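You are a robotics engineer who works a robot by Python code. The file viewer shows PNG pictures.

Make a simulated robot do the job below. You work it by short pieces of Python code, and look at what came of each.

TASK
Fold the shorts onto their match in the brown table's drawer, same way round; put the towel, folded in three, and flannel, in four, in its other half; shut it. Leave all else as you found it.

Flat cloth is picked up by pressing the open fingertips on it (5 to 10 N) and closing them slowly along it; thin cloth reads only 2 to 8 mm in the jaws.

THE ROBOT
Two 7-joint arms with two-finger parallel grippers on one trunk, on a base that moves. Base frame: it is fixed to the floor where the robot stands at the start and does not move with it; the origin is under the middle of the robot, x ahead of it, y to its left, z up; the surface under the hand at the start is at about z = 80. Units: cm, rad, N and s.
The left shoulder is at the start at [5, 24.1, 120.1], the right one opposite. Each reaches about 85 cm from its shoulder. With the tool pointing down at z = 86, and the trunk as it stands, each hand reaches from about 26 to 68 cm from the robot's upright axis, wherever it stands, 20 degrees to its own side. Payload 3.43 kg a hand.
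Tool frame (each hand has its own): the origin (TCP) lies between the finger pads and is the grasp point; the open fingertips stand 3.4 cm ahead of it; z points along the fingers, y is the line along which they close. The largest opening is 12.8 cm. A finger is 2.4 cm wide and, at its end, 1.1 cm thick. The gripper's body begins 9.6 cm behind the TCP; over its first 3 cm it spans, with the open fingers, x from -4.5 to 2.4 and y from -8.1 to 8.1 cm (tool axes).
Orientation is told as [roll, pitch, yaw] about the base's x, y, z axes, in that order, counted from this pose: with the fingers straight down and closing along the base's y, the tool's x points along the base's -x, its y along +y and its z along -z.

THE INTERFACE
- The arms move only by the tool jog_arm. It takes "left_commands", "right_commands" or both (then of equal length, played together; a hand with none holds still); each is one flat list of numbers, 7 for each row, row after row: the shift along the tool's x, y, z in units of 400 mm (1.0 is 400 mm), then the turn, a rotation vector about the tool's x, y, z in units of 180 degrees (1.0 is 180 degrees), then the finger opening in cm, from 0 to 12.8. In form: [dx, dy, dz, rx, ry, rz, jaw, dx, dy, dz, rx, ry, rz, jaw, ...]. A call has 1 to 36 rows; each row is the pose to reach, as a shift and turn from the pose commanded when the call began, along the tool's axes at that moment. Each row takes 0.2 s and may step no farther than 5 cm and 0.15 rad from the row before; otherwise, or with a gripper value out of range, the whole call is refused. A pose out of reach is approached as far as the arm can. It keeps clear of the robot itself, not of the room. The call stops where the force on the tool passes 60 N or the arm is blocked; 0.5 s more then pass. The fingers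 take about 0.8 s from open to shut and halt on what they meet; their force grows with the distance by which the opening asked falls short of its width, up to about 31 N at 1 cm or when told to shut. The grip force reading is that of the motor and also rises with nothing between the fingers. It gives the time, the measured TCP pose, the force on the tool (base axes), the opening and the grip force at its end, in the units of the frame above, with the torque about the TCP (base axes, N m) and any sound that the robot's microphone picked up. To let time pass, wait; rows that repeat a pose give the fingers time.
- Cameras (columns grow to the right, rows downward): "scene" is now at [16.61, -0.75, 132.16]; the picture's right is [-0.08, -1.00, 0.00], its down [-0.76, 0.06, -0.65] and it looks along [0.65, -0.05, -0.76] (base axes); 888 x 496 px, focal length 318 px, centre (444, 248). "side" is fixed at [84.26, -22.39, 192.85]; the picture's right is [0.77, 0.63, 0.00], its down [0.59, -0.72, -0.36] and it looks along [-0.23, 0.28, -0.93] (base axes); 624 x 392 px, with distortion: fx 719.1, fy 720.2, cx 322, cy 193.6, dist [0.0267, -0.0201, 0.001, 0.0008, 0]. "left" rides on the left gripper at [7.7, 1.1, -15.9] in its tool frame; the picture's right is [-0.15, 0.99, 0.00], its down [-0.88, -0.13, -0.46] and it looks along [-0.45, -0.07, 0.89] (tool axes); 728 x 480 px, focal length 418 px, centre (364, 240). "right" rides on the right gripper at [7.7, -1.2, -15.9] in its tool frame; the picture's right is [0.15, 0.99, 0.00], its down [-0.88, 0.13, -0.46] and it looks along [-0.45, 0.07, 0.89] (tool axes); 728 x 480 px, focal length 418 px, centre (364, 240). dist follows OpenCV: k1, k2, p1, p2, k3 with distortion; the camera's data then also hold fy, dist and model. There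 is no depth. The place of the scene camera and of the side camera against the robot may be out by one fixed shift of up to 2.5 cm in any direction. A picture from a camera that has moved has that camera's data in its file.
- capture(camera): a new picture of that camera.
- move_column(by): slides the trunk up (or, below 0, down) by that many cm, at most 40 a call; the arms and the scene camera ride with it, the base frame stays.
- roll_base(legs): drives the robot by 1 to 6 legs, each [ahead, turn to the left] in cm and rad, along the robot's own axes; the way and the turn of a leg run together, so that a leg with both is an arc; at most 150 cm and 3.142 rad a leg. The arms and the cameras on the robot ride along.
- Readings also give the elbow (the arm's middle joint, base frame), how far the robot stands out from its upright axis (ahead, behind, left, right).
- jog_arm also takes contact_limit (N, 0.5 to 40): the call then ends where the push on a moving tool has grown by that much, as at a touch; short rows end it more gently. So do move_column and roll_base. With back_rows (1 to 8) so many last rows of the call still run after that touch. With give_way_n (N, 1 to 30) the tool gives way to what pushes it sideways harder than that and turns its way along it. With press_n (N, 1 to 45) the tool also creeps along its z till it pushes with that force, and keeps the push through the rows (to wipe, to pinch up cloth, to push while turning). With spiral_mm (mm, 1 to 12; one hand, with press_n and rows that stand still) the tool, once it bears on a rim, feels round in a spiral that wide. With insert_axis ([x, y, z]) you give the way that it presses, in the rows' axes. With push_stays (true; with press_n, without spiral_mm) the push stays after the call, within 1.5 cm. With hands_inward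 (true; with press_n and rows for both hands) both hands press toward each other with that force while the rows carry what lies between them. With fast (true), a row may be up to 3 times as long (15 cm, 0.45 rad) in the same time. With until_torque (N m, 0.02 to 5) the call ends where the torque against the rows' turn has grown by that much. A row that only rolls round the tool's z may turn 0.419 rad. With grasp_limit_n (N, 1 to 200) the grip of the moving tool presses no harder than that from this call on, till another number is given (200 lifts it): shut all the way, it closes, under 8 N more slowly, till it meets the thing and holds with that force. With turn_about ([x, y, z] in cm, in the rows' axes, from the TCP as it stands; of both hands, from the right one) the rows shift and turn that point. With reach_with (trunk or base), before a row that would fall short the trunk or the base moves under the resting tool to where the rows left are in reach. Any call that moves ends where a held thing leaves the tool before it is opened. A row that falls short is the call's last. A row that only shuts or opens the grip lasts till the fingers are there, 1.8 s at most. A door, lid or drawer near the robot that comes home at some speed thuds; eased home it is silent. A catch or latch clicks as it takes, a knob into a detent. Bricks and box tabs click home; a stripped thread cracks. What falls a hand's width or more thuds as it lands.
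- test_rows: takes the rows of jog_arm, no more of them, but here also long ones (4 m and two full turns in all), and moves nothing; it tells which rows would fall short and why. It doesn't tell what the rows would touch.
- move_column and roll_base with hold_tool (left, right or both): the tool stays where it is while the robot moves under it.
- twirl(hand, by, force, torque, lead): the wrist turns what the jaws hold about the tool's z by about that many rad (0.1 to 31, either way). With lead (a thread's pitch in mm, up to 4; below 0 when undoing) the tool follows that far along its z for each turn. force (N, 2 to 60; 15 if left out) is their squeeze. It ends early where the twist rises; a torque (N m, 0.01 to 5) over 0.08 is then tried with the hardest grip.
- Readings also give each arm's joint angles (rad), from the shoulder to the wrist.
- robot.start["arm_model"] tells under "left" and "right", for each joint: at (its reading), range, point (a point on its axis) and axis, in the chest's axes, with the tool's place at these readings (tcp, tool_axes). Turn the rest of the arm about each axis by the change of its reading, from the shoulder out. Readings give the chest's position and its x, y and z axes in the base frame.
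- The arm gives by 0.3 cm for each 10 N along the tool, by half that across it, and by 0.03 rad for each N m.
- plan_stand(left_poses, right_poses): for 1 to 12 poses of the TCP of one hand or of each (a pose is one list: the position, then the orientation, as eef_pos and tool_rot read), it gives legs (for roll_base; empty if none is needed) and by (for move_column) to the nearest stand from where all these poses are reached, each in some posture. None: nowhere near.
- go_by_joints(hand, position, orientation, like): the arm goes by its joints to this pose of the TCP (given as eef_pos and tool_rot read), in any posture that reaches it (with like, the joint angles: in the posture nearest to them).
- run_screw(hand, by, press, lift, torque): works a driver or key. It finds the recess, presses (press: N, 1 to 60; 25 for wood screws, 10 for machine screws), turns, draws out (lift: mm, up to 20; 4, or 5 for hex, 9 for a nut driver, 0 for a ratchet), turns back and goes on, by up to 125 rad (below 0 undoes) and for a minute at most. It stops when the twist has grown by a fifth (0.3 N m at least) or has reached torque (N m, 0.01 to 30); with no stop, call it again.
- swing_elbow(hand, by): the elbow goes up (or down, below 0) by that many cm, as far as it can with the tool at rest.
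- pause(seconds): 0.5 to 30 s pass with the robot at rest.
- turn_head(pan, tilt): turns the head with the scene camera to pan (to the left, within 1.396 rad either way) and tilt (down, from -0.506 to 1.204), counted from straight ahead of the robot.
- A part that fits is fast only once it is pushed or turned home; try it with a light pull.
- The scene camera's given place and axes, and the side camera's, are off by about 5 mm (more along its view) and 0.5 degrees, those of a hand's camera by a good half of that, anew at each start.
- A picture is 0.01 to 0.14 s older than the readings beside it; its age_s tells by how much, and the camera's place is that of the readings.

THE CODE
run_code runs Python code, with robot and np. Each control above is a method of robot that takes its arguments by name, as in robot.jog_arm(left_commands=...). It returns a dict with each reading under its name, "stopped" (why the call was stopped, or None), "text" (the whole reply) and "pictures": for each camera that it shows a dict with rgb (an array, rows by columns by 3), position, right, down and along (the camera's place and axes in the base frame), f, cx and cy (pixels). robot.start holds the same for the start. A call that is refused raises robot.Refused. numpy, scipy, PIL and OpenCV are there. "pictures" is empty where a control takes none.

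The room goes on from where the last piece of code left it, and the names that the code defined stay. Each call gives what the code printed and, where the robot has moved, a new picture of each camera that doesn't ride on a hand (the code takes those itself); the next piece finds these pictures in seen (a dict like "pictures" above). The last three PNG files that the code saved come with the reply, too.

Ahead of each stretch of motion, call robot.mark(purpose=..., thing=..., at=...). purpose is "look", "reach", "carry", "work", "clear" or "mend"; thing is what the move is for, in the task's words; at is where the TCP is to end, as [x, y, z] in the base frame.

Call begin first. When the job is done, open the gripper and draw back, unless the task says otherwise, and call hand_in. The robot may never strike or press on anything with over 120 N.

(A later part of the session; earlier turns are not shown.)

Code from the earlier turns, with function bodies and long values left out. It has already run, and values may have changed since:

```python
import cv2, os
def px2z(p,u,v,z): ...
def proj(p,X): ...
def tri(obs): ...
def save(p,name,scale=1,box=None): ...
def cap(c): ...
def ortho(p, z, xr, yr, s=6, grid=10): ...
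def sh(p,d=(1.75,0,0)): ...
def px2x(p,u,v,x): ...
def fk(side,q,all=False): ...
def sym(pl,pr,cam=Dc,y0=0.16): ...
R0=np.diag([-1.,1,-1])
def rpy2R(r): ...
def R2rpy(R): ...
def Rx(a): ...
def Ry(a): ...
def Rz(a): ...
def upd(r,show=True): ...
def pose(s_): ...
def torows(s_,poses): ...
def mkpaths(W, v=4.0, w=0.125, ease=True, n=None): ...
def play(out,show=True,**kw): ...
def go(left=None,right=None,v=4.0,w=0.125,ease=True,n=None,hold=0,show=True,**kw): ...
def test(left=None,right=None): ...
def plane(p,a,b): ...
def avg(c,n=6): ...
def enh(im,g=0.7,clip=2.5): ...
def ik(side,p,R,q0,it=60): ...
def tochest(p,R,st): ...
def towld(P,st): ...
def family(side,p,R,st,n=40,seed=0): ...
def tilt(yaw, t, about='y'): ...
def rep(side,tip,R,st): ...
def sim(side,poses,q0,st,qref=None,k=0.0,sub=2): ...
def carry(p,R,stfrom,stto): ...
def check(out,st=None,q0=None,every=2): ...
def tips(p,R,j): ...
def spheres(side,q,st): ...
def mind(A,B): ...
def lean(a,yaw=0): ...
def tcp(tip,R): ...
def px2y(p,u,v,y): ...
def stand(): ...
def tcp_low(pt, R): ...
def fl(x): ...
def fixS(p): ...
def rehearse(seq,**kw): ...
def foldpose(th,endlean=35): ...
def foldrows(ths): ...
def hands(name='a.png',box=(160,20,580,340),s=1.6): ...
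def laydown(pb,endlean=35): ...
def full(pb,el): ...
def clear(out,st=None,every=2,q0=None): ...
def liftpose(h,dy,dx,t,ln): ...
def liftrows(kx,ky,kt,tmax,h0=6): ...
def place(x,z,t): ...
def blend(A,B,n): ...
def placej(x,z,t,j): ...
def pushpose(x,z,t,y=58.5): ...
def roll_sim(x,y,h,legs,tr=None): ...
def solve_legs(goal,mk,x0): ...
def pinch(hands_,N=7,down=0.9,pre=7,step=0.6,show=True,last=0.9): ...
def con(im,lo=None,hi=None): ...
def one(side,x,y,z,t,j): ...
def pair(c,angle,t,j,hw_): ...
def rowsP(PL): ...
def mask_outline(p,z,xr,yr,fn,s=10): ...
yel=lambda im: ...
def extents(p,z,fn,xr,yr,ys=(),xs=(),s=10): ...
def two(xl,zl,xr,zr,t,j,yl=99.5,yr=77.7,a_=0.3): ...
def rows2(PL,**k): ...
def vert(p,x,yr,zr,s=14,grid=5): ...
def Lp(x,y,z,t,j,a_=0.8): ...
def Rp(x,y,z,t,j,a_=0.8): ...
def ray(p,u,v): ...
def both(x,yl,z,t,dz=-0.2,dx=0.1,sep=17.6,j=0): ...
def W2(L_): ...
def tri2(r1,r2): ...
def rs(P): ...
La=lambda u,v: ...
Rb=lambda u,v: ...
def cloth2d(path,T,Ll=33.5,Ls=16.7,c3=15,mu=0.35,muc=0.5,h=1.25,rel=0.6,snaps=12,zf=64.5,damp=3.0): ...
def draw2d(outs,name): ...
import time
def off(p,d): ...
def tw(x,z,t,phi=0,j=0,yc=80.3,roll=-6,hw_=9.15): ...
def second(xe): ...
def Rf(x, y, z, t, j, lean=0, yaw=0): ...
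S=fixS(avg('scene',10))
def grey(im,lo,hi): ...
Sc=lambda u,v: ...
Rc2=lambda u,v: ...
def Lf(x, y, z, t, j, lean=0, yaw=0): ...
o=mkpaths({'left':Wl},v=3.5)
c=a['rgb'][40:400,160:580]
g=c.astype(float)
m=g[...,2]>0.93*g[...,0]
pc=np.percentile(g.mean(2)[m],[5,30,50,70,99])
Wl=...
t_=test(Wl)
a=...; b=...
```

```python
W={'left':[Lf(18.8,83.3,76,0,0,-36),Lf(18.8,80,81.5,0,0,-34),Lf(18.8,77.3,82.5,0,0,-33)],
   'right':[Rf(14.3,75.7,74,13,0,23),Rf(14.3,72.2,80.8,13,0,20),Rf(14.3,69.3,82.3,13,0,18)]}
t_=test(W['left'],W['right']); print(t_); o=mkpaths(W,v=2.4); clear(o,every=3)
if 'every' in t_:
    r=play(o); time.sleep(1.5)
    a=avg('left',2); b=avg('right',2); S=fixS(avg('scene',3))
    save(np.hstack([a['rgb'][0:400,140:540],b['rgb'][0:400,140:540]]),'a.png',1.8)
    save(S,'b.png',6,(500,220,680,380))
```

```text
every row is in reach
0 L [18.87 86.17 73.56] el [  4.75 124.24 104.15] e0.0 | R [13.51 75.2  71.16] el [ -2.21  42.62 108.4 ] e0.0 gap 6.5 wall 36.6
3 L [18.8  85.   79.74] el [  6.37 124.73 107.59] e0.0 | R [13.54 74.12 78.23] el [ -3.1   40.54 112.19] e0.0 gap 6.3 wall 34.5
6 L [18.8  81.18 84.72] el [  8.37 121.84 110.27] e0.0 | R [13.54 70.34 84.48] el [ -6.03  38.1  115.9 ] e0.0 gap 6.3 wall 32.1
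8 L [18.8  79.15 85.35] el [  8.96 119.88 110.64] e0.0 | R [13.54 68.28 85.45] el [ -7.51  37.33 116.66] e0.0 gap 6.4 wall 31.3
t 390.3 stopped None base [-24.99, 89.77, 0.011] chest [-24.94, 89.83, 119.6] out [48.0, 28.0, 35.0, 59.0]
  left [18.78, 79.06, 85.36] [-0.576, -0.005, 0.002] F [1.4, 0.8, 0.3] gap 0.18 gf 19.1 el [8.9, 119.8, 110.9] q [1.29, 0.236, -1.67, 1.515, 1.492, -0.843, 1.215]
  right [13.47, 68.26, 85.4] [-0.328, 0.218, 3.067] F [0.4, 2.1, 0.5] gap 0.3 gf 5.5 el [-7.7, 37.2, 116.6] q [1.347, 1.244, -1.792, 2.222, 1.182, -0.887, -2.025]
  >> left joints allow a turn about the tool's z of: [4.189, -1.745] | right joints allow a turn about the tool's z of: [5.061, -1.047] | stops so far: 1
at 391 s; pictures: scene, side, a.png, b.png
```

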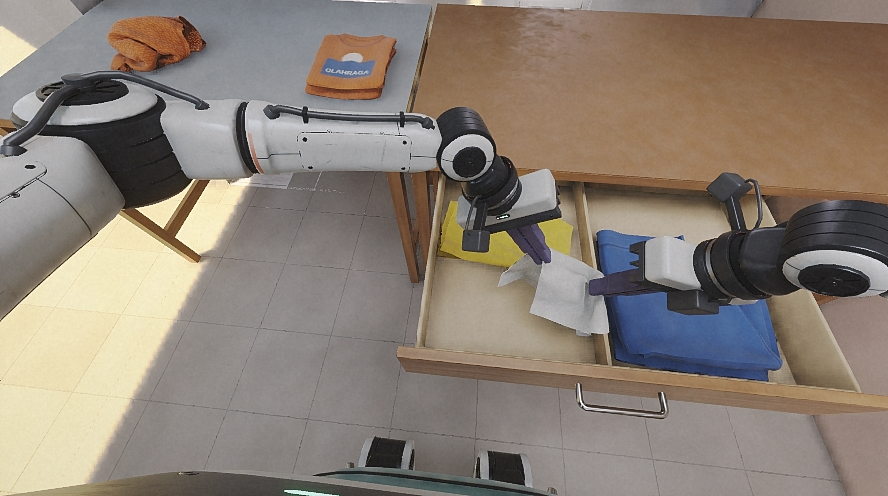

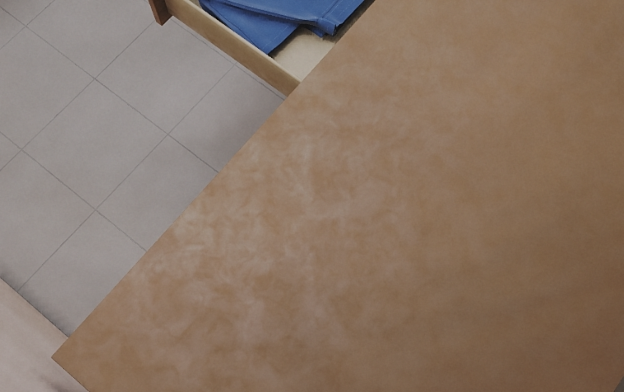

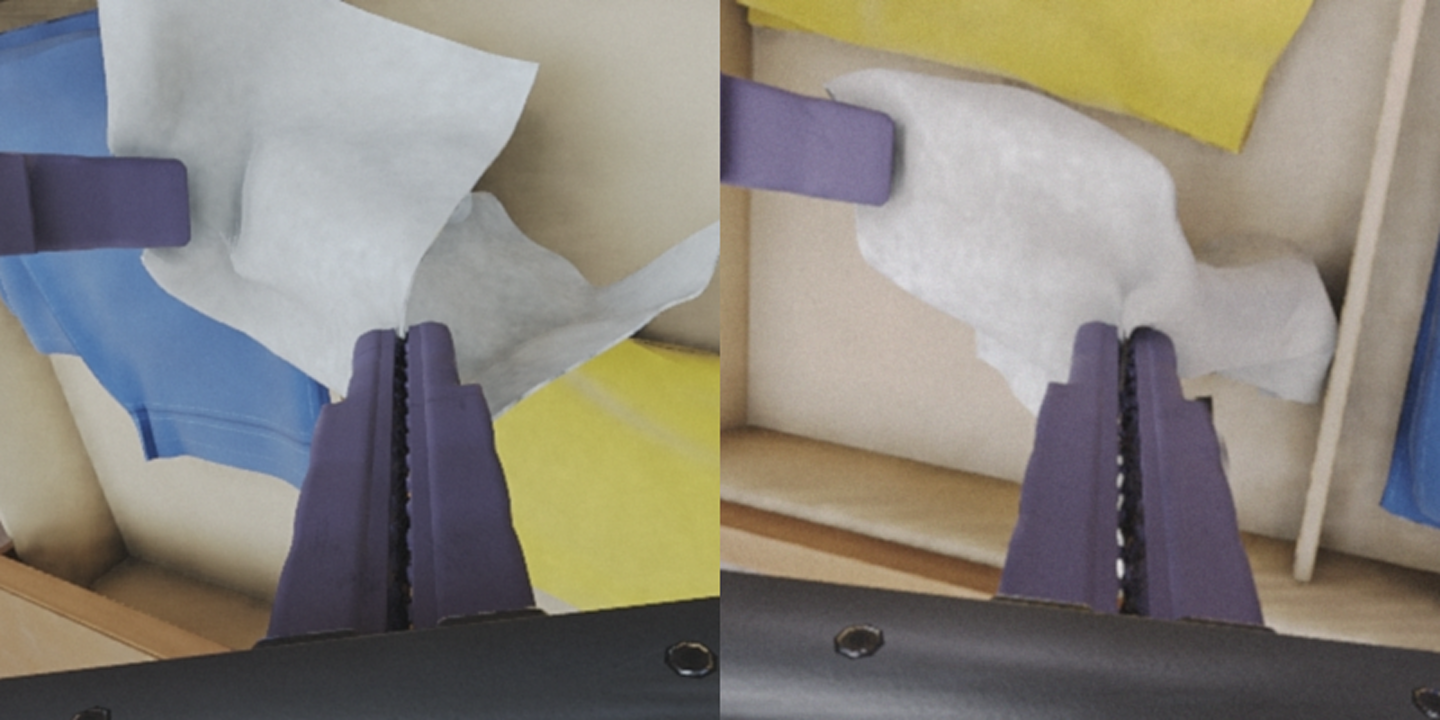

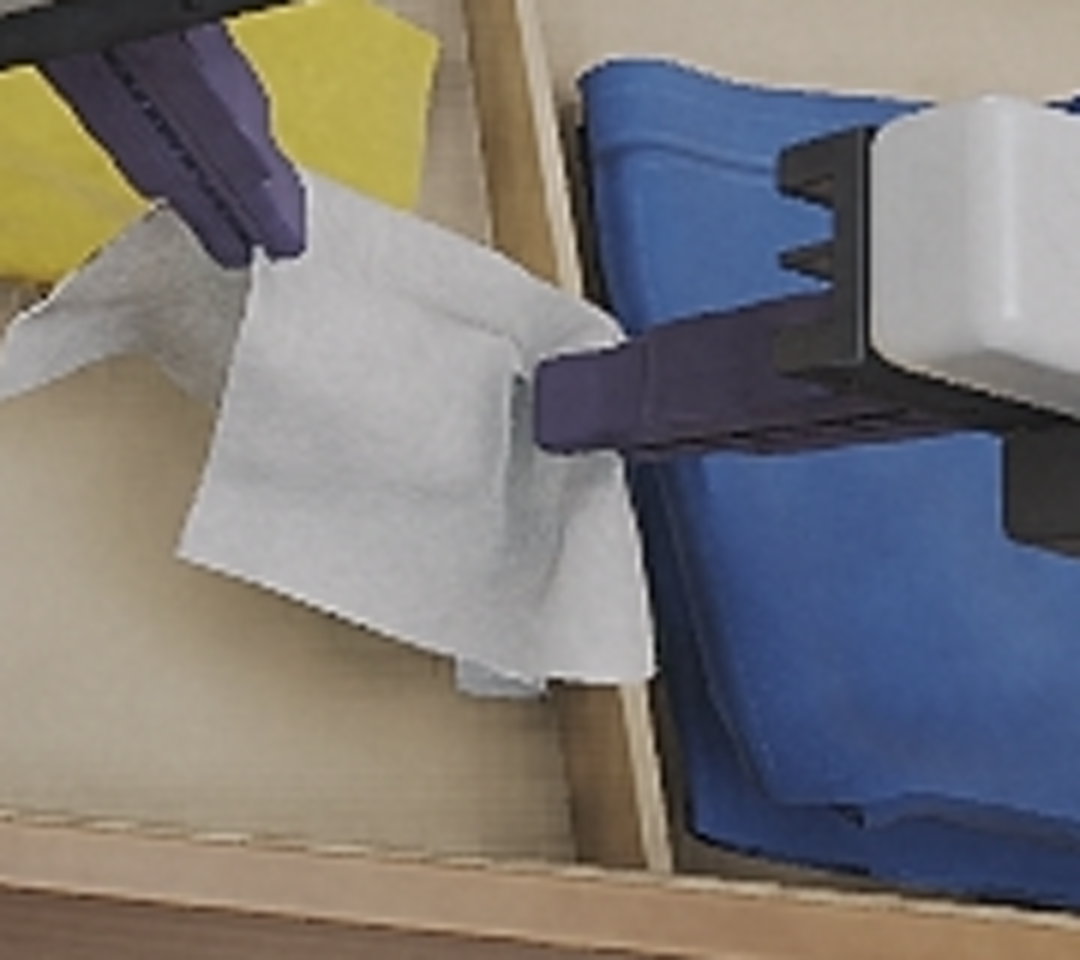

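```python
W={'left':[Lf(25,79.5,91,0,0,-33),Lf(31,80.3,94.5,0,0,-33)],
   'right':[Rf(20.5,71.2,90.8,13,0,18),Rf(26.5,72,94.3,13,0,18)]}
t_=test(W['left'],W['right']); print(t_); o=mkpaths(W,v=2.6); clear(o,every=3)
if 'every' in t_:
    r=play(o); time.sleep(2.5)
    a=avg('left',2); b=avg('right',2); S=fixS(avg('scene',3))
    save(np.hstack([a['rgb'][0:400,140:640],b['rgb'][0:400,140:640]]),'a.png',1.4)
    save(S,'b.png',6,(480,150,660,320))
```

```text
every row is in reach
0 L [19.2  79.32 86.3 ] el [  9.15 120.05 111.42] e0.0 | R [13.9  68.47 86.35] el [ -7.51  37.33 116.76] e0.0 gap 6.4 wall 31.3
3 L [23.23 80.93 92.16] el [  9.68 120.54 114.23] e0.0 | R [17.96 69.79 92.25] el [ -4.79  38.54 118.36] e0.0 gap 6.6 wall 32.5
6 L [28.94 81.96 96.43] el [ 10.34 118.43 116.12] e0.0 | R [23.68 70.76 96.53] el [ -1.15  40.84 119.7 ] e0.0 gap 6.7 wall 34.8
8 L [31.   82.15 97.35] el [ 10.56 117.05 116.59] e0.0 | R [25.74 70.98 97.45] el [  0.06  41.78 119.99] e0.0 gap 6.6 wall 35.8
t 393.2 stopped None base [-24.99, 89.77, 0.011] chest [-24.94, 89.83, 119.55] out [61.0, 28.0, 33.0, 55.0]
  left [31.0, 82.12, 97.36] [-0.569, 0.005, 0.002] F [0.6, -0.9, -1.1] gap 0.18 gf 18.6 el [10.5, 116.7, 116.5] q [1.464, 0.136, -1.454, 1.042, 1.812, -1.175, 0.813]
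  right [25.81, 71.05, 97.44] [-0.318, 0.209, 3.07] F [-0.6, -0.4, 0.0] gap 0.3 gf 5.7 el [0.3, 41.9, 120.2] q [1.607, 0.956, -1.623, 1.836, 1.6, -1.164, -2.213]
  >> left joints allow a turn about the tool's z of: [3.84, -2.269] | right joints allow a turn about the tool's z of: [5.236, -0.698] | stops so far: 1
at 394 s; pictures: scene, side, a.png, b.png
```

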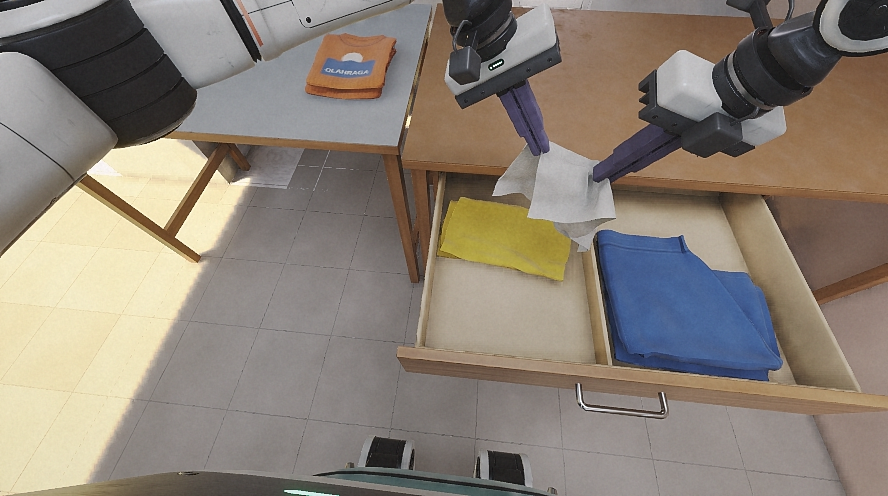

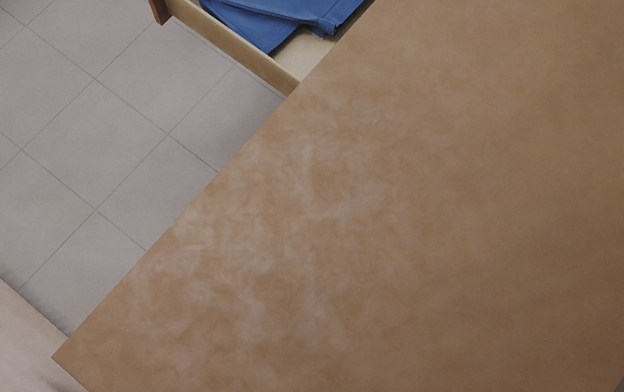

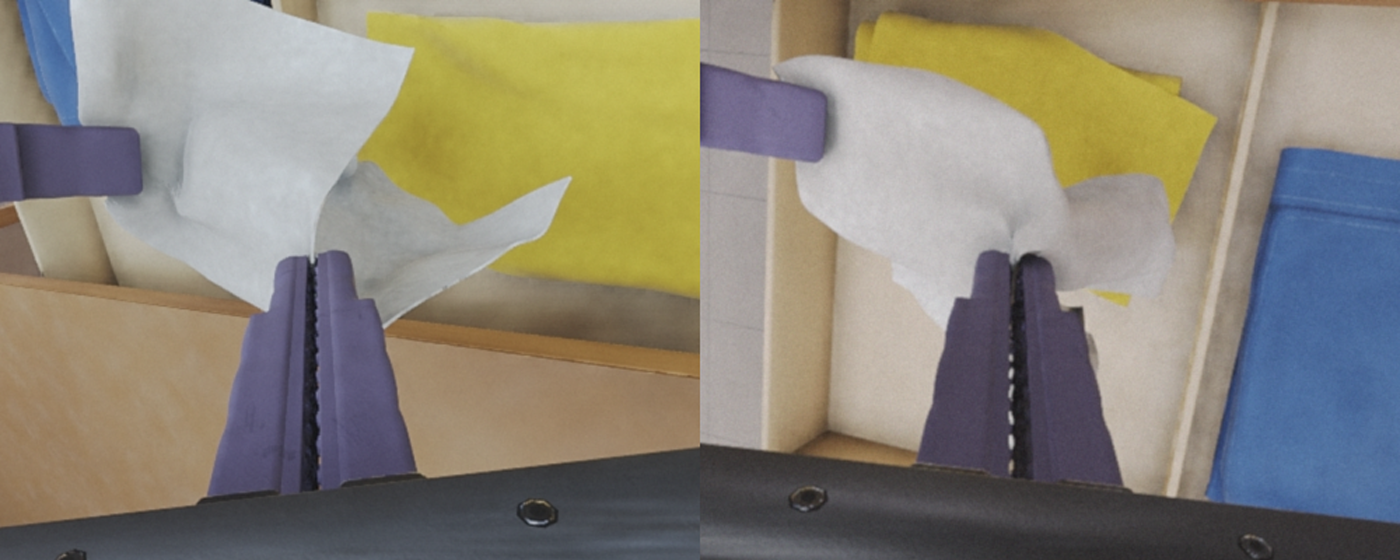

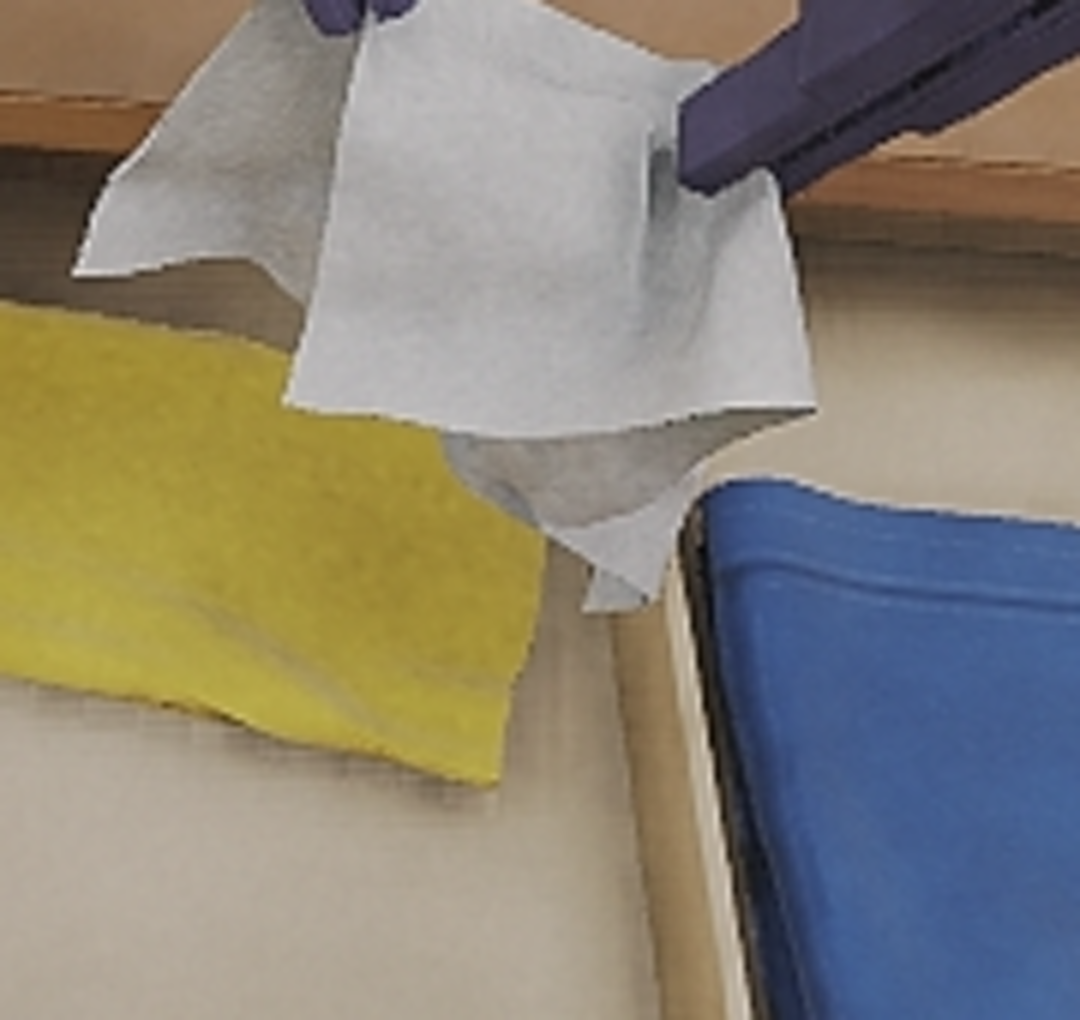

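```python
def Rh(x,y,z,al,j,t=0,yaw=0):
    # closing along x, camera outward/below; al: fingers point +y
    R_=Rz(yaw)@Rx(al)@Ry(-t)@Rz(90)@R0; return (tcp([x,y,z],R_),R_,j)
p_,R_=pose('right')
W={'left':[Lf(30.5,82,99,0,0,-42),Lf(28,85,108,0,0,-58),Lf(26,86,114,0,0,-68)],
   'right':[Rf(26,67.5,95.5,13,4,24,-8),Rh(25,64,93,45,6,6,35),Rh(24.5,65,88,72,7)]}
print(test(W['left'],W['right'])); o=mkpaths(W,v=3.0); q=clear(o,every=3); print(q)
```

```text
every row is in reach
0 L [30.88 82.71 98.48] el [ 10.43 118.13 116.48] e0.0 | R [25.58 69.7  97.78] el [ -1.03  40.93 120.07] e0.0 gap 8.3 wall 34.9
3 L [ 30.07  85.21 103.52] el [  9.29 123.13 116.17] e0.0 | R [25.13 64.9  98.41] el [ -3.69  39.14 119.85] e0.0 gap 15.4 wall 33.1
6 L [ 29.34  86.46 106.11] el [  8.48 125.35 115.88] e0.0 | R [25.52 63.06 97.69] el [ -1.14  40.84 119.45] e0.0 gap 17.2 wall 34.8
9 L [ 28.6   87.32 108.12] el [  7.65 127.07 115.27] e0.0 | R [25.95 62.07 96.47] el [  1.83  43.4  118.18] e0.0 gap 20.4 wall 37.4
12 L [ 27.74  88.11 110.57] el [  6.81 128.58 114.8 ] e0.0 | R [26.03 61.82 94.84] el [  3.25  45.17 115.69] e0.0 gap 24.3 wall 39.2
15 L [ 26.71  88.8  113.42] el [  5.97 129.92 114.41] e0.0 | R [25.25 61.78 91.62] el [  0.    42.95 112.01] e0.0 gap 28.1 wall 35.4
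18 L [ 26.    89.15 115.27] el [  5.48 130.63 114.19] e0.0 | R [24.5  61.77 89.05] el [ -2.34  41.99 109.61] e0.0 gap 31.2 wall 33.8
{'left': array([ 1.33,  0.61, -1.07,  1.54,  2.17, -1.03,  0.74]), 'right': array([ 1.03,  0.95, -1.47,  0.91,  2.8 , -1.46, -2.01])}
at 394 s; pictures: scene, side
```

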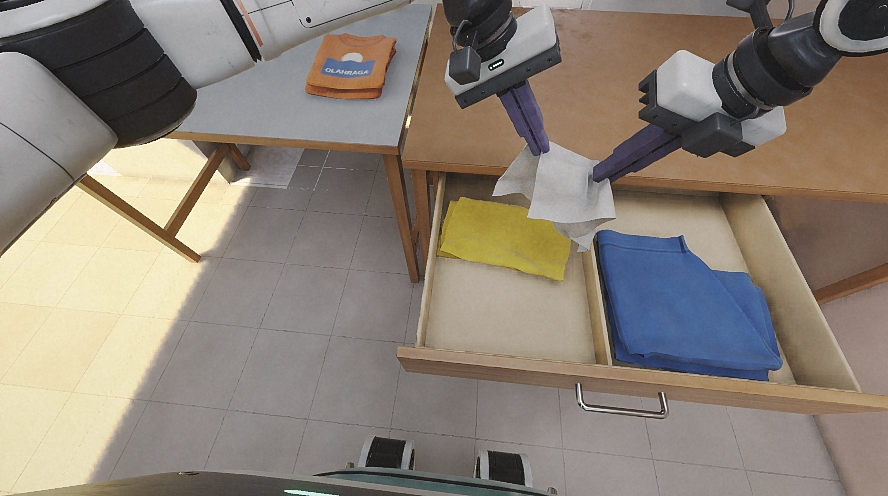

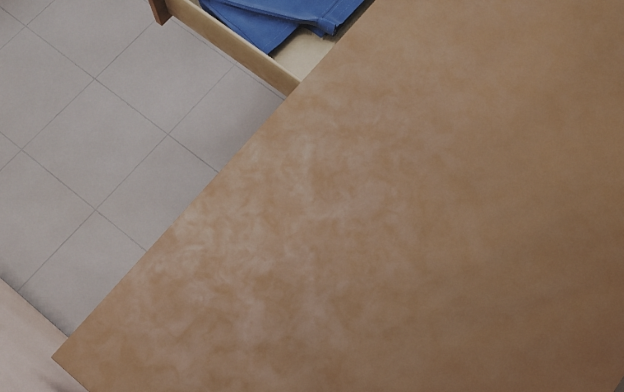

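```python
p_,R_=pose('right'); pl_,Rl_=pose('left')
W={'left':[Lf(30.5,82,99,0,0,-42),Lf(28,85,108,0,0,-58),Lf(26,86,114,0,0,-68)],
   'right':[Rf(26,67.5,96,13,4,24,-8),Rh(24,64.5,93,40,6,8,25),Rh(21,66,86.5,57,7,0,-15)]}
o=mkpaths(W,v=3.0)
o={'left':[(pl_,Rl_,0)]+o['left'],'right':[(p_,R_,2.5)]+o['right']}
t_=test(o['left'],o['right']); print(t_); q=clear(o,every=6); print(q)
if 'every' in t_:
    robot.mark(purpose="mend",thing="flannel",at=[25,79,90])
    r=play(o); time.sleep(3.5)
    a=cap('left'); b=cap('right'); S=fixS(cap('scene'))
    save(a,'a.png',1.4); save(b,'b.png',1.4)
```

```text
every row is in reach
0 L [31.   82.12 97.36] el [ 10.58 116.82 116.5 ] e0.0 | R [25.81 71.05 97.44] el [  0.26  41.95 120.15] e0.0 gap 6.5 wall 36.0
6 L [ 29.62  86.05 105.24] el [  8.79 124.58 116.04] e0.0 | R [24.8  63.89 98.5 ] el [ -3.61  39.19 119.79] e0.0 gap 16.6 wall 33.2
12 L [ 28.13  87.76 109.4 ] el [  7.18 127.94 114.96] e0.0 | R [24.53 62.35 95.84] el [ -1.31  40.77 117.89] e0.0 gap 22.6 wall 34.8
18 L [ 26.1   89.11 115.02] el [  5.54 130.54 114.21] e0.0 | R [20.51 63.16 88.76] el [-10.02  36.57 115.23] e0.0 gap 31.2 wall 30.6
19 L [ 26.    89.15 115.27] el [  5.48 130.63 114.19] e0.0 | R [20.26 63.25 88.35] el [-10.36  36.47 115.16] e0.0 gap 31.7 wall 30.5
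{'left': array([ 1.33,  0.61, -1.07,  1.54,  2.17, -1.03,  0.74]), 'right': array([ 1.13,  1.31, -1.63,  1.62,  2.62, -0.81, -1.71])}
t 398.8 stopped None base [-24.99, 89.77, 0.011] chest [-24.93, 89.82, 119.56] out [56.0, 28.0, 48.0, 59.0]
  left [26.04, 89.17, 115.19] [-1.192, 0.003, 0.002] F [1.1, -1.9, -2.0] gap 0.18 gf 19.1 el [5.4, 130.7, 114.2] q [1.332, 0.607, -1.075, 1.538, 2.178, -1.026, 0.733]
  right [20.32, 63.2, 88.29] [-0.012, -0.993, 1.323] F [0.0, 1.2, 2.3] gap 6.92 gf 0.0 el [-10.4, 36.5, 115.1] q [1.1, 1.312, -1.593, 1.623, 2.611, -0.815, -1.707]
  >> left joints allow a turn about the tool's z of: [3.84, -2.618] | right joints allow a turn about the tool's z of: [4.887, -1.396] | stops so far: 1
at 402 s; pictures: scene, side, a.png, b.png
```

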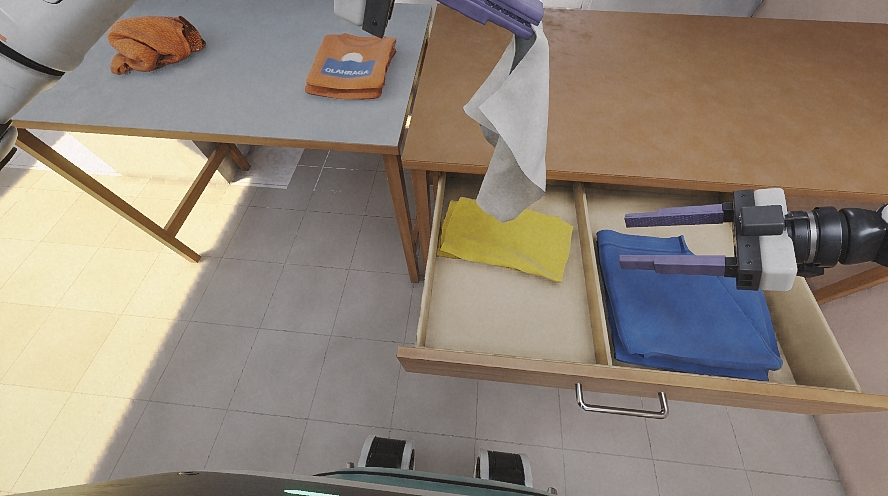

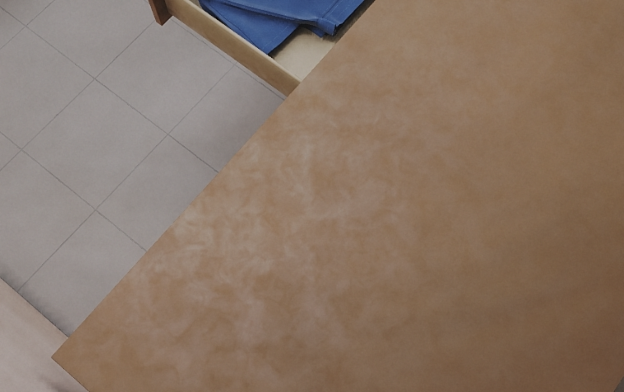

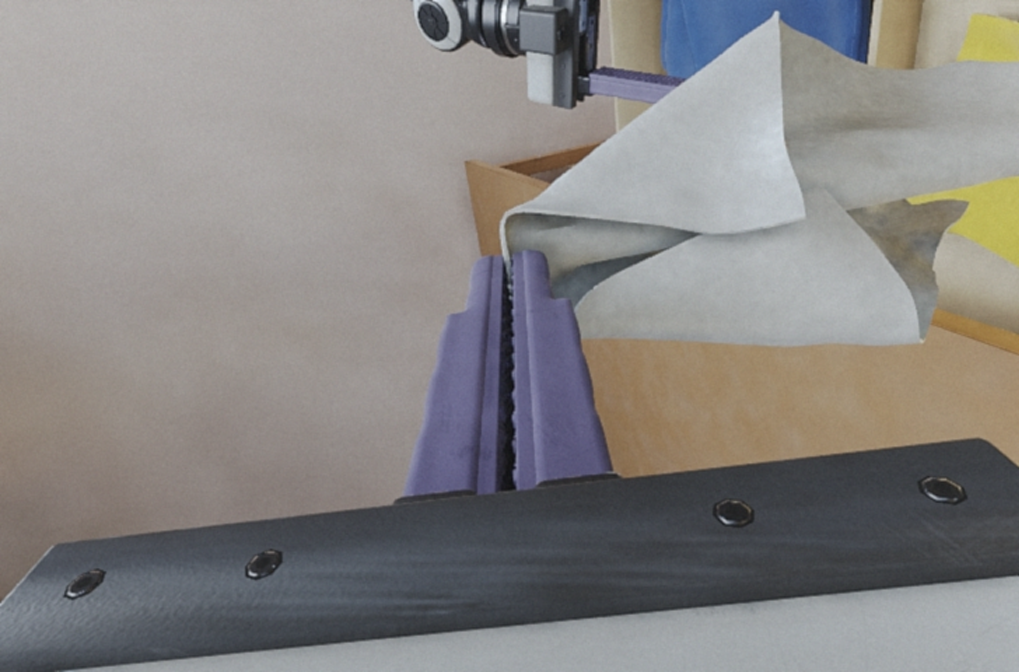

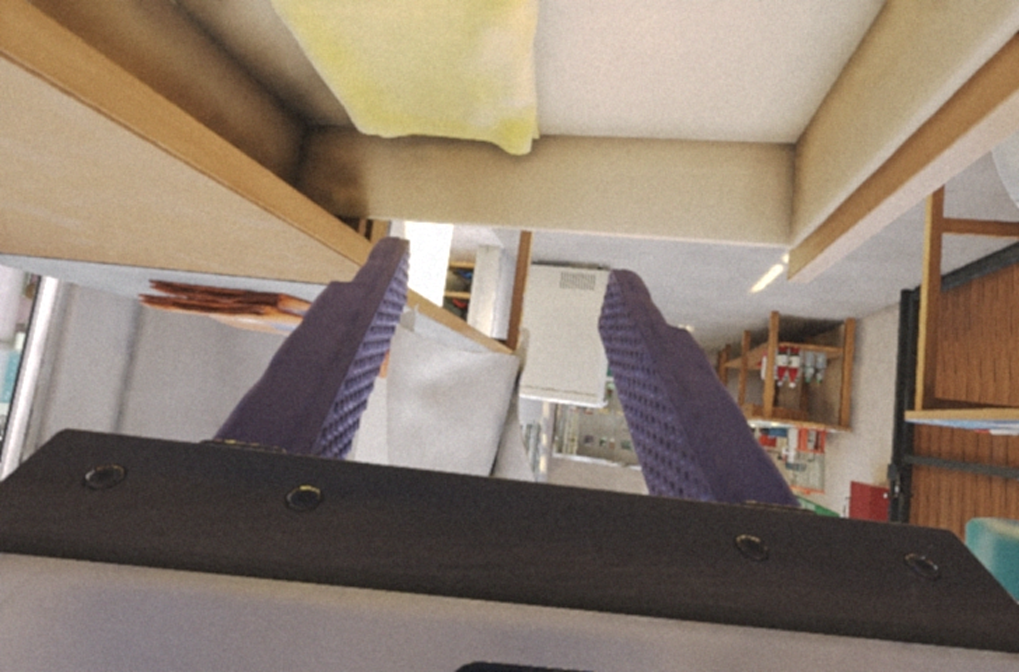

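```python
a=avg('left',8); b=avg('right',8); S=fixS(avg('scene',10))
print(a['position'],b['position'])
save(enh(S['rgb'][15:235,450:570],1.0,3),'a.png',4.8)
save(enh(np.rot90(b['rgb'][190:360,230:410],2).copy(),1.0,3),'b.png',5.6)
save(enh(a['rgb'][0:270,400:728],1.0,3),'c.png',3.4)
```

```text
[ 18.38 104.36 120.06] [17.04 46.   90.53]
at 402 s; pictures: a.png, b.png, c.png
```

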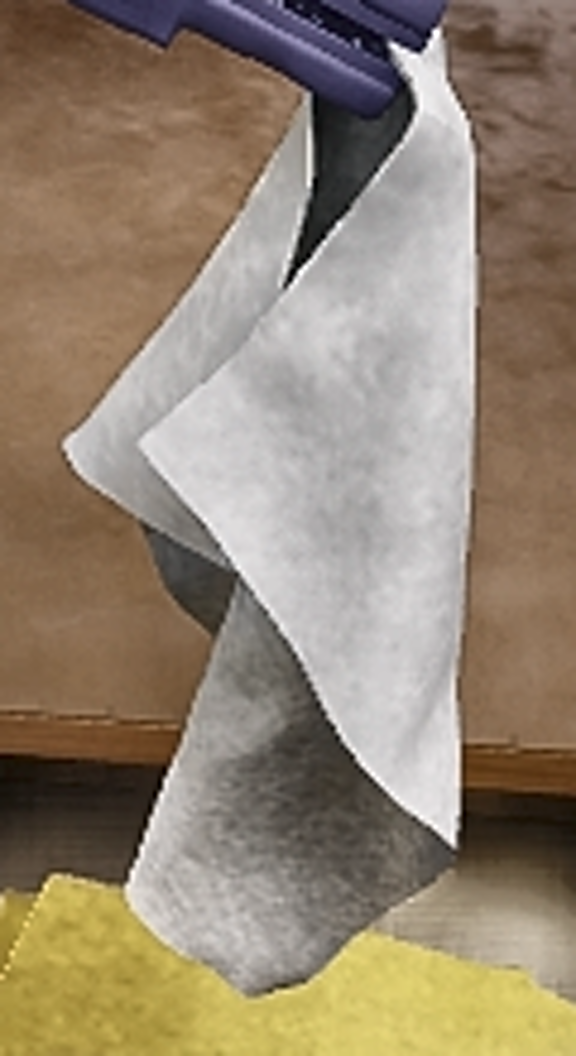

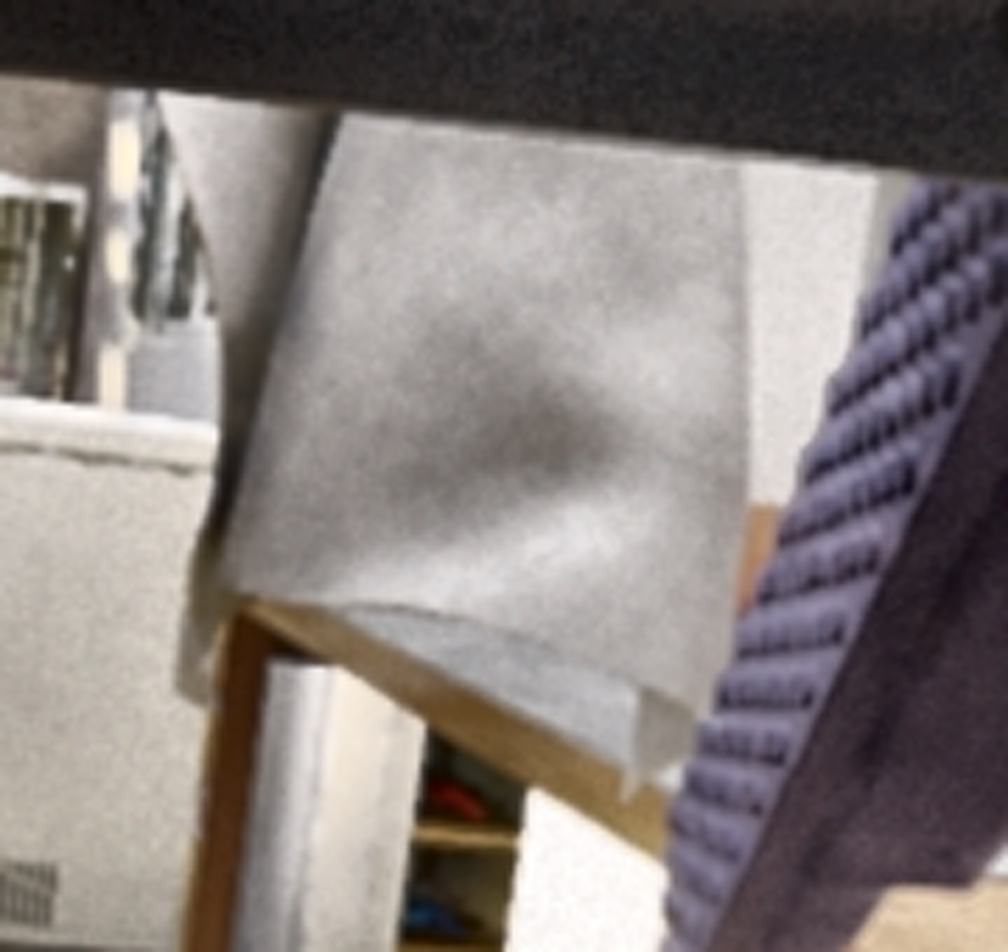

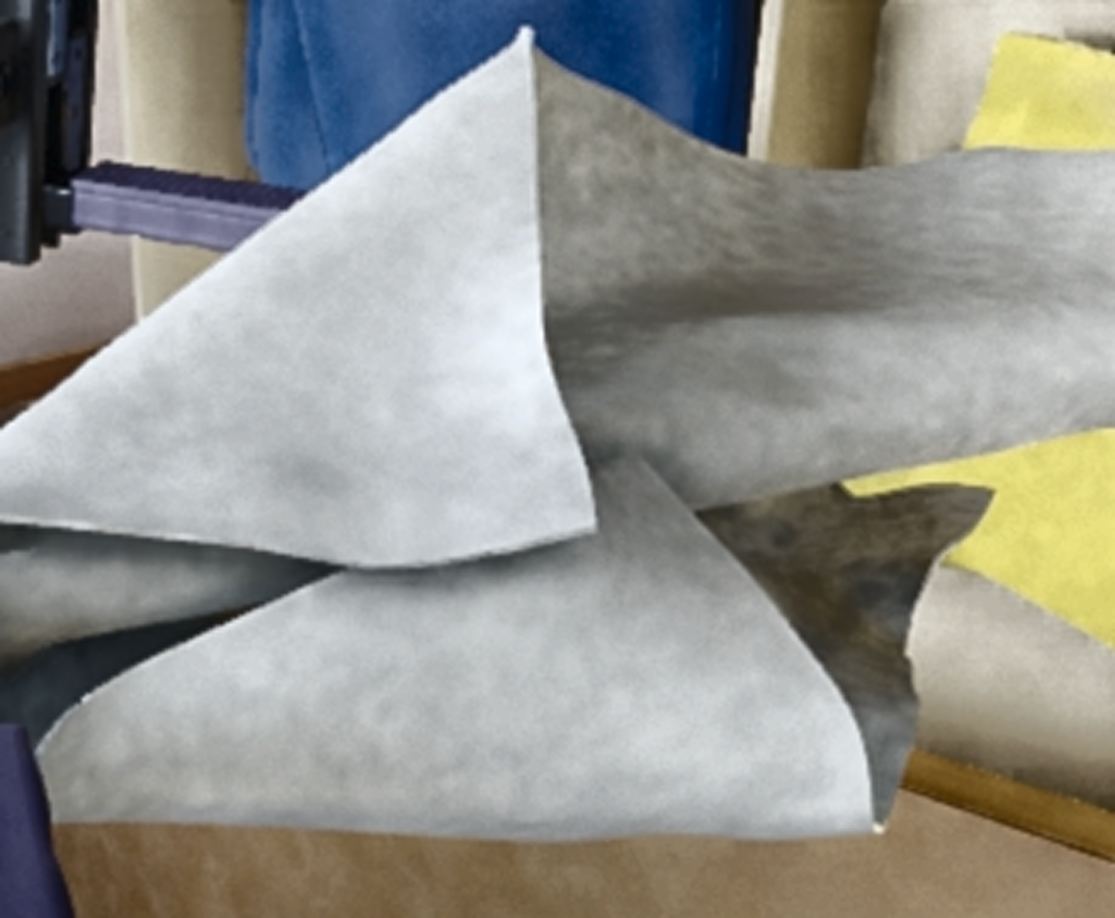

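```python
Sx=lambda u,v: ray(S,450+u/4.8-0.4,15+v/4.8-0.4); Rx_=lambda u,v: ray(b,230+180-u/5.6-0.5,190+170-v/5.6-0.5); Lx=lambda u,v: ray(a,400+u/3.4-0.35,v/3.4-0.35)
def show(n,*rs_):
    P,e=tri2(*rs_); print(n,P.round(1),round(e,2)); return P
A_=show('A',Sx(140,440),Lx(596,527))
N1=show('near flute',Sx(455,850),Lx(527,30))
show('near flute by right',Sx(455,850),Rx_(160,95))
B_=show('B',Sx(250,995),Rx_(195,703))
show('130,900 vs 185,690',Sx(130,900),Rx_(180,688))
D1=show('far flute',Sx(65,445),Lx(880,830))
for n,uv in (('a',(630,795)),('b',(700,720)),('c',(235,595)),('d',(640,685))):
    for m,uv2 in (('990,492',(990,492)),('845,483',(845,483)),('908,655',(908,655)),('940,560',(940,560))):
        show(n+' '+m,Rx_(*uv),Lx(*uv2))
```

```text
A [ 24.8  90.7 105.7] 0.48
near flute [19.2 81.3 98.4] 0.39
near flute by right [21.5 80.4 95.2] 1.07
B [23.4 84.6 85.5] 0.16
130,900 vs 185,690 [24.9 89.2 86. ] 2.62
far flute [ 29.5  92.7 102.1] 0.3
a 990,492 [30.5 82.7 85. ] 0.2
a 845,483 [30.1 80.  85.6] 1.01
a 908,655 [32.5 83.3 85.9] 3.68
a 940,560 [31.3 82.6 85.4] 1.55
b 990,492 [30.9 82.9 86. ] 1.69
b 845,483 [30.5 80.3 86.6] 0.4
b 908,655 [32.9 83.5 86.8] 2.08
b 940,560 [31.7 82.9 86.4] 0.02
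c 990,492 [26.6 85.8 88.3] 5.22
c 845,483 [26.4 83.2 88.7] 5.94
c 908,655 [28.1 86.3 89.3] 8.67
c 940,560 [27.2 85.7 88.8] 6.74
d 990,492 [30.4 83.5 86.6] 0.94
d 845,483 [30.  80.9 87.1] 0.27
d 908,655 [32.2 84.1 87.4] 2.76
d 940,560 [31.1 83.4 87. ] 0.73
at 402 s; pictures: none, as the robot has not moved
```

```python
W=[Rh(19.6,72,87.6,66,5,0,-21),Rh(20.6,78.8,87.8,72,4.5,0,-24)]
t_=test(None,W); print(t_); o=mkpaths({'right':W},v=3.0); q=clear(o,every=3); print(q)
if 'every' in t_:
    robot.mark(purpose="mend",thing="flannel",at=[22.2,82.5,87.9])
    r=play(o); time.sleep(0.5)
    b=avg('right',6); S=fixS(avg('scene',6))
    save(enh(S['rgb'][120:260,450:600],1.0,3),'a.png',6)
    save(enh(np.rot90(b['rgb'][100:360,200:520],2).copy(),1.0,2),'b.png',3.5)
```

```text
every row is in reach
0 L  el [  5.57 130.51 114.22] e0.0 | R [19.74 64.36 88.5 ] el [-10.93  36.31 114.96] e0.0 gap 30.7 wall 30.3
3 L  el [  5.57 130.51 114.22] e0.0 | R [18.68 73.09 88.95] el [-11.19  36.99 111.47] e0.0 gap 25.6 wall 31.0
5 L  el [  5.57 130.51 114.22] e0.0 | R [19.28 75.85 88.85] el [-10.46  37.9  109.36] e0.0 gap 24.5 wall 31.9
{'left': array([ 1.33,  0.61, -1.07,  1.54,  2.18, -1.03,  0.73]), 'right': array([ 0.68,  1.18, -1.3 ,  1.87,  2.86, -0.38, -1.93])}
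t 403.6 stopped None base [-24.99, 89.77, 0.011] chest [-24.93, 89.82, 119.58] out [56.0, 28.0, 48.0, 59.0]
  left [26.03, 89.17, 115.14] [-1.19, 0.003, 0.002] F [2.1, -1.3, -1.2] gap 0.18 gf 19.1 el [5.3, 130.7, 114.2] q [1.332, 0.607, -1.075, 1.538, 2.176, -1.025, 0.733]
  right [19.38, 75.88, 88.9] [0.002, -1.255, 1.15] F [-1.7, 0.3, 0.1] gap 4.51 gf 0.0 el [-10.9, 38.0, 108.7] q [0.599, 1.176, -1.197, 1.878, 2.761, -0.382, -1.847]
  >> right joints allow a turn about the tool's z of: [4.887, -1.745] | stops so far: 1
at 404 s; pictures: scene, side, a.png, b.png
```

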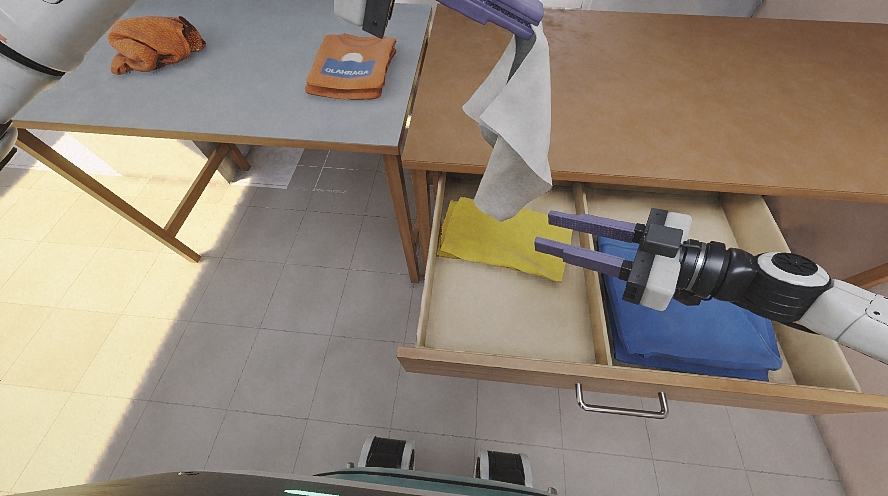

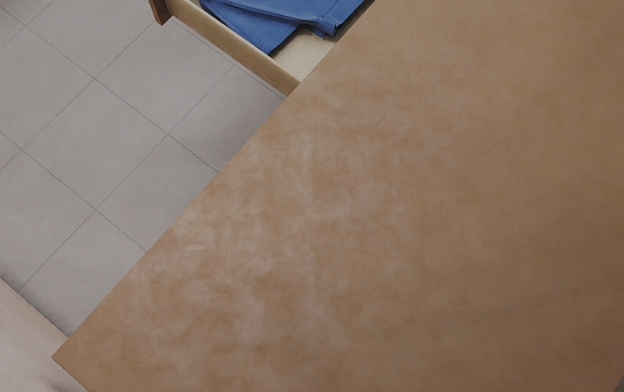

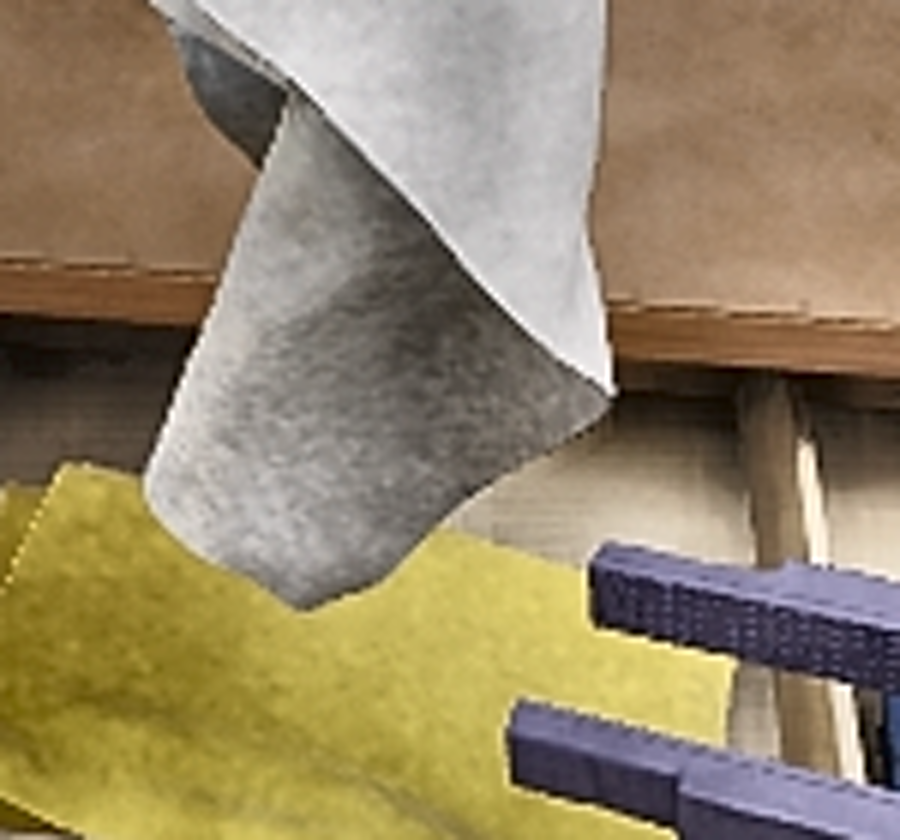

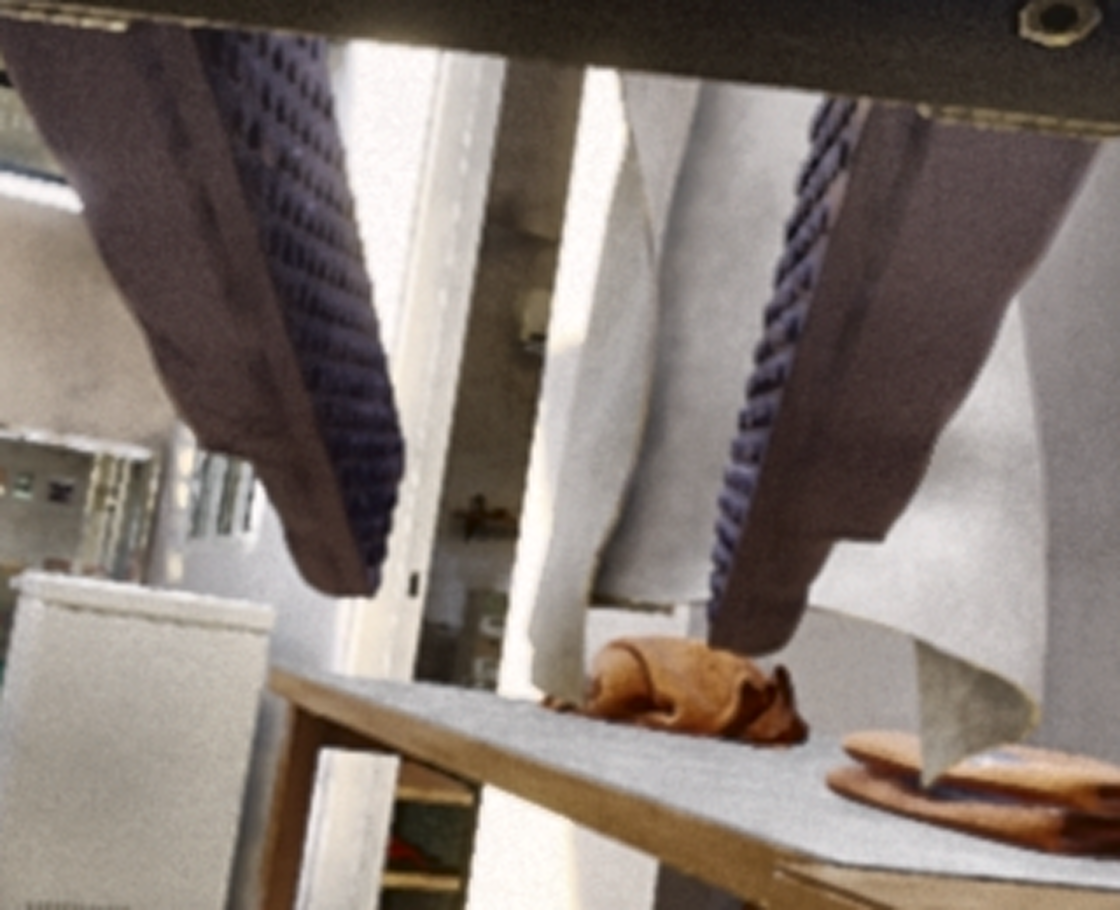

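```python
Sx=lambda u,v: ray(S,450+u/6-0.42,120+v/6-0.42); Rx_=lambda u,v: ray(b,200+320-u/3.5-0.5,100+260-v/3.5-0.5)
show('B',Sx(305,610),Rx_(582,712))
for su in ((380,580),(440,525),(480,490)):
    print(su,min(((tri2(Sx(*su),Rx_(*uv))) for uv in [(586,660),(588,620),(590,585),(600,550),(615,520),(632,480),(645,440),(650,400),(655,340)]),key=lambda t:t[1]))
show('inner flute',Sx(145,495),Rx_(590,600)); show('bottom edge',Sx(220,555),Rx_(535,680)); show('bottom edge2',Sx(145,495),Rx_(530,620))
```

```text
B [23.9 84.7 85.2] 0.52
(380, 580) (array([23.23, 83.13, 87.59]), np.float64(0.1301758493354899))
(440, 525) (array([23.37, 82.02, 90.07]), np.float64(0.22033003025863174))
(480, 490) (array([23.15, 81.43, 91.75]), np.float64(0.009043587351669756))
inner flute [25.8 89.6 87.4] 0.57
bottom edge [24.4 87.5 85.9] 0.54
bottom edge2 [25.1 89.8 87.2] 0.8
at 404 s; pictures: none, as the robot has not moved
```

```python
for al in (88,82,76):
    W=[Rh(22.3,82,87.6,(72+al)/2,4.3,0,-24),Rh(23.8,85.3,87.4,al,3.6,0,-22)]
    t_=test(None,W); print(al,t_)
    if 'every' in t_: break
o=mkpaths({'right':W},v=2.2); e=W[-1]
o['right']+=[(e[0],e[1],j) for j in (2.2,0.9,0,0,0)]
r=play(o)
b=avg('right',3); S=fixS(avg('scene',3))
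save(enh(S['rgb'][120:260,450:600],1.0,3),'a.png',6)
save(enh(np.rot90(b['rgb'][100:360,200:520],2).copy(),1.0,2),'b.png',3.5)
```

```text
88 every row is in reach
t 411.6 stopped None base [-24.99, 89.77, 0.011] chest [-24.95, 89.82, 119.6] out [56.0, 28.0, 48.0, 52.0]
  left [26.02, 89.18, 115.17] [-1.19, 0.003, 0.002] F [2.3, -1.8, -1.1] gap 0.18 gf 19.8 el [5.3, 130.7, 114.3] q [1.332, 0.607, -1.075, 1.538, 2.176, -1.025, 0.733]
  right [22.45, 82.15, 87.5] [0.164, -1.539, 1.023] F [-0.5, 0.9, 0.8] gap 0.18 gf 14.9 el [-10.9, 45.6, 97.6] q [0.304, 0.759, -0.803, 1.569, 2.665, -0.639, -1.984]
  >> right joints allow a turn about the tool's z of: [5.061, -1.396] | stops so far: 1
at 412 s; pictures: scene, side, a.png, b.png
```

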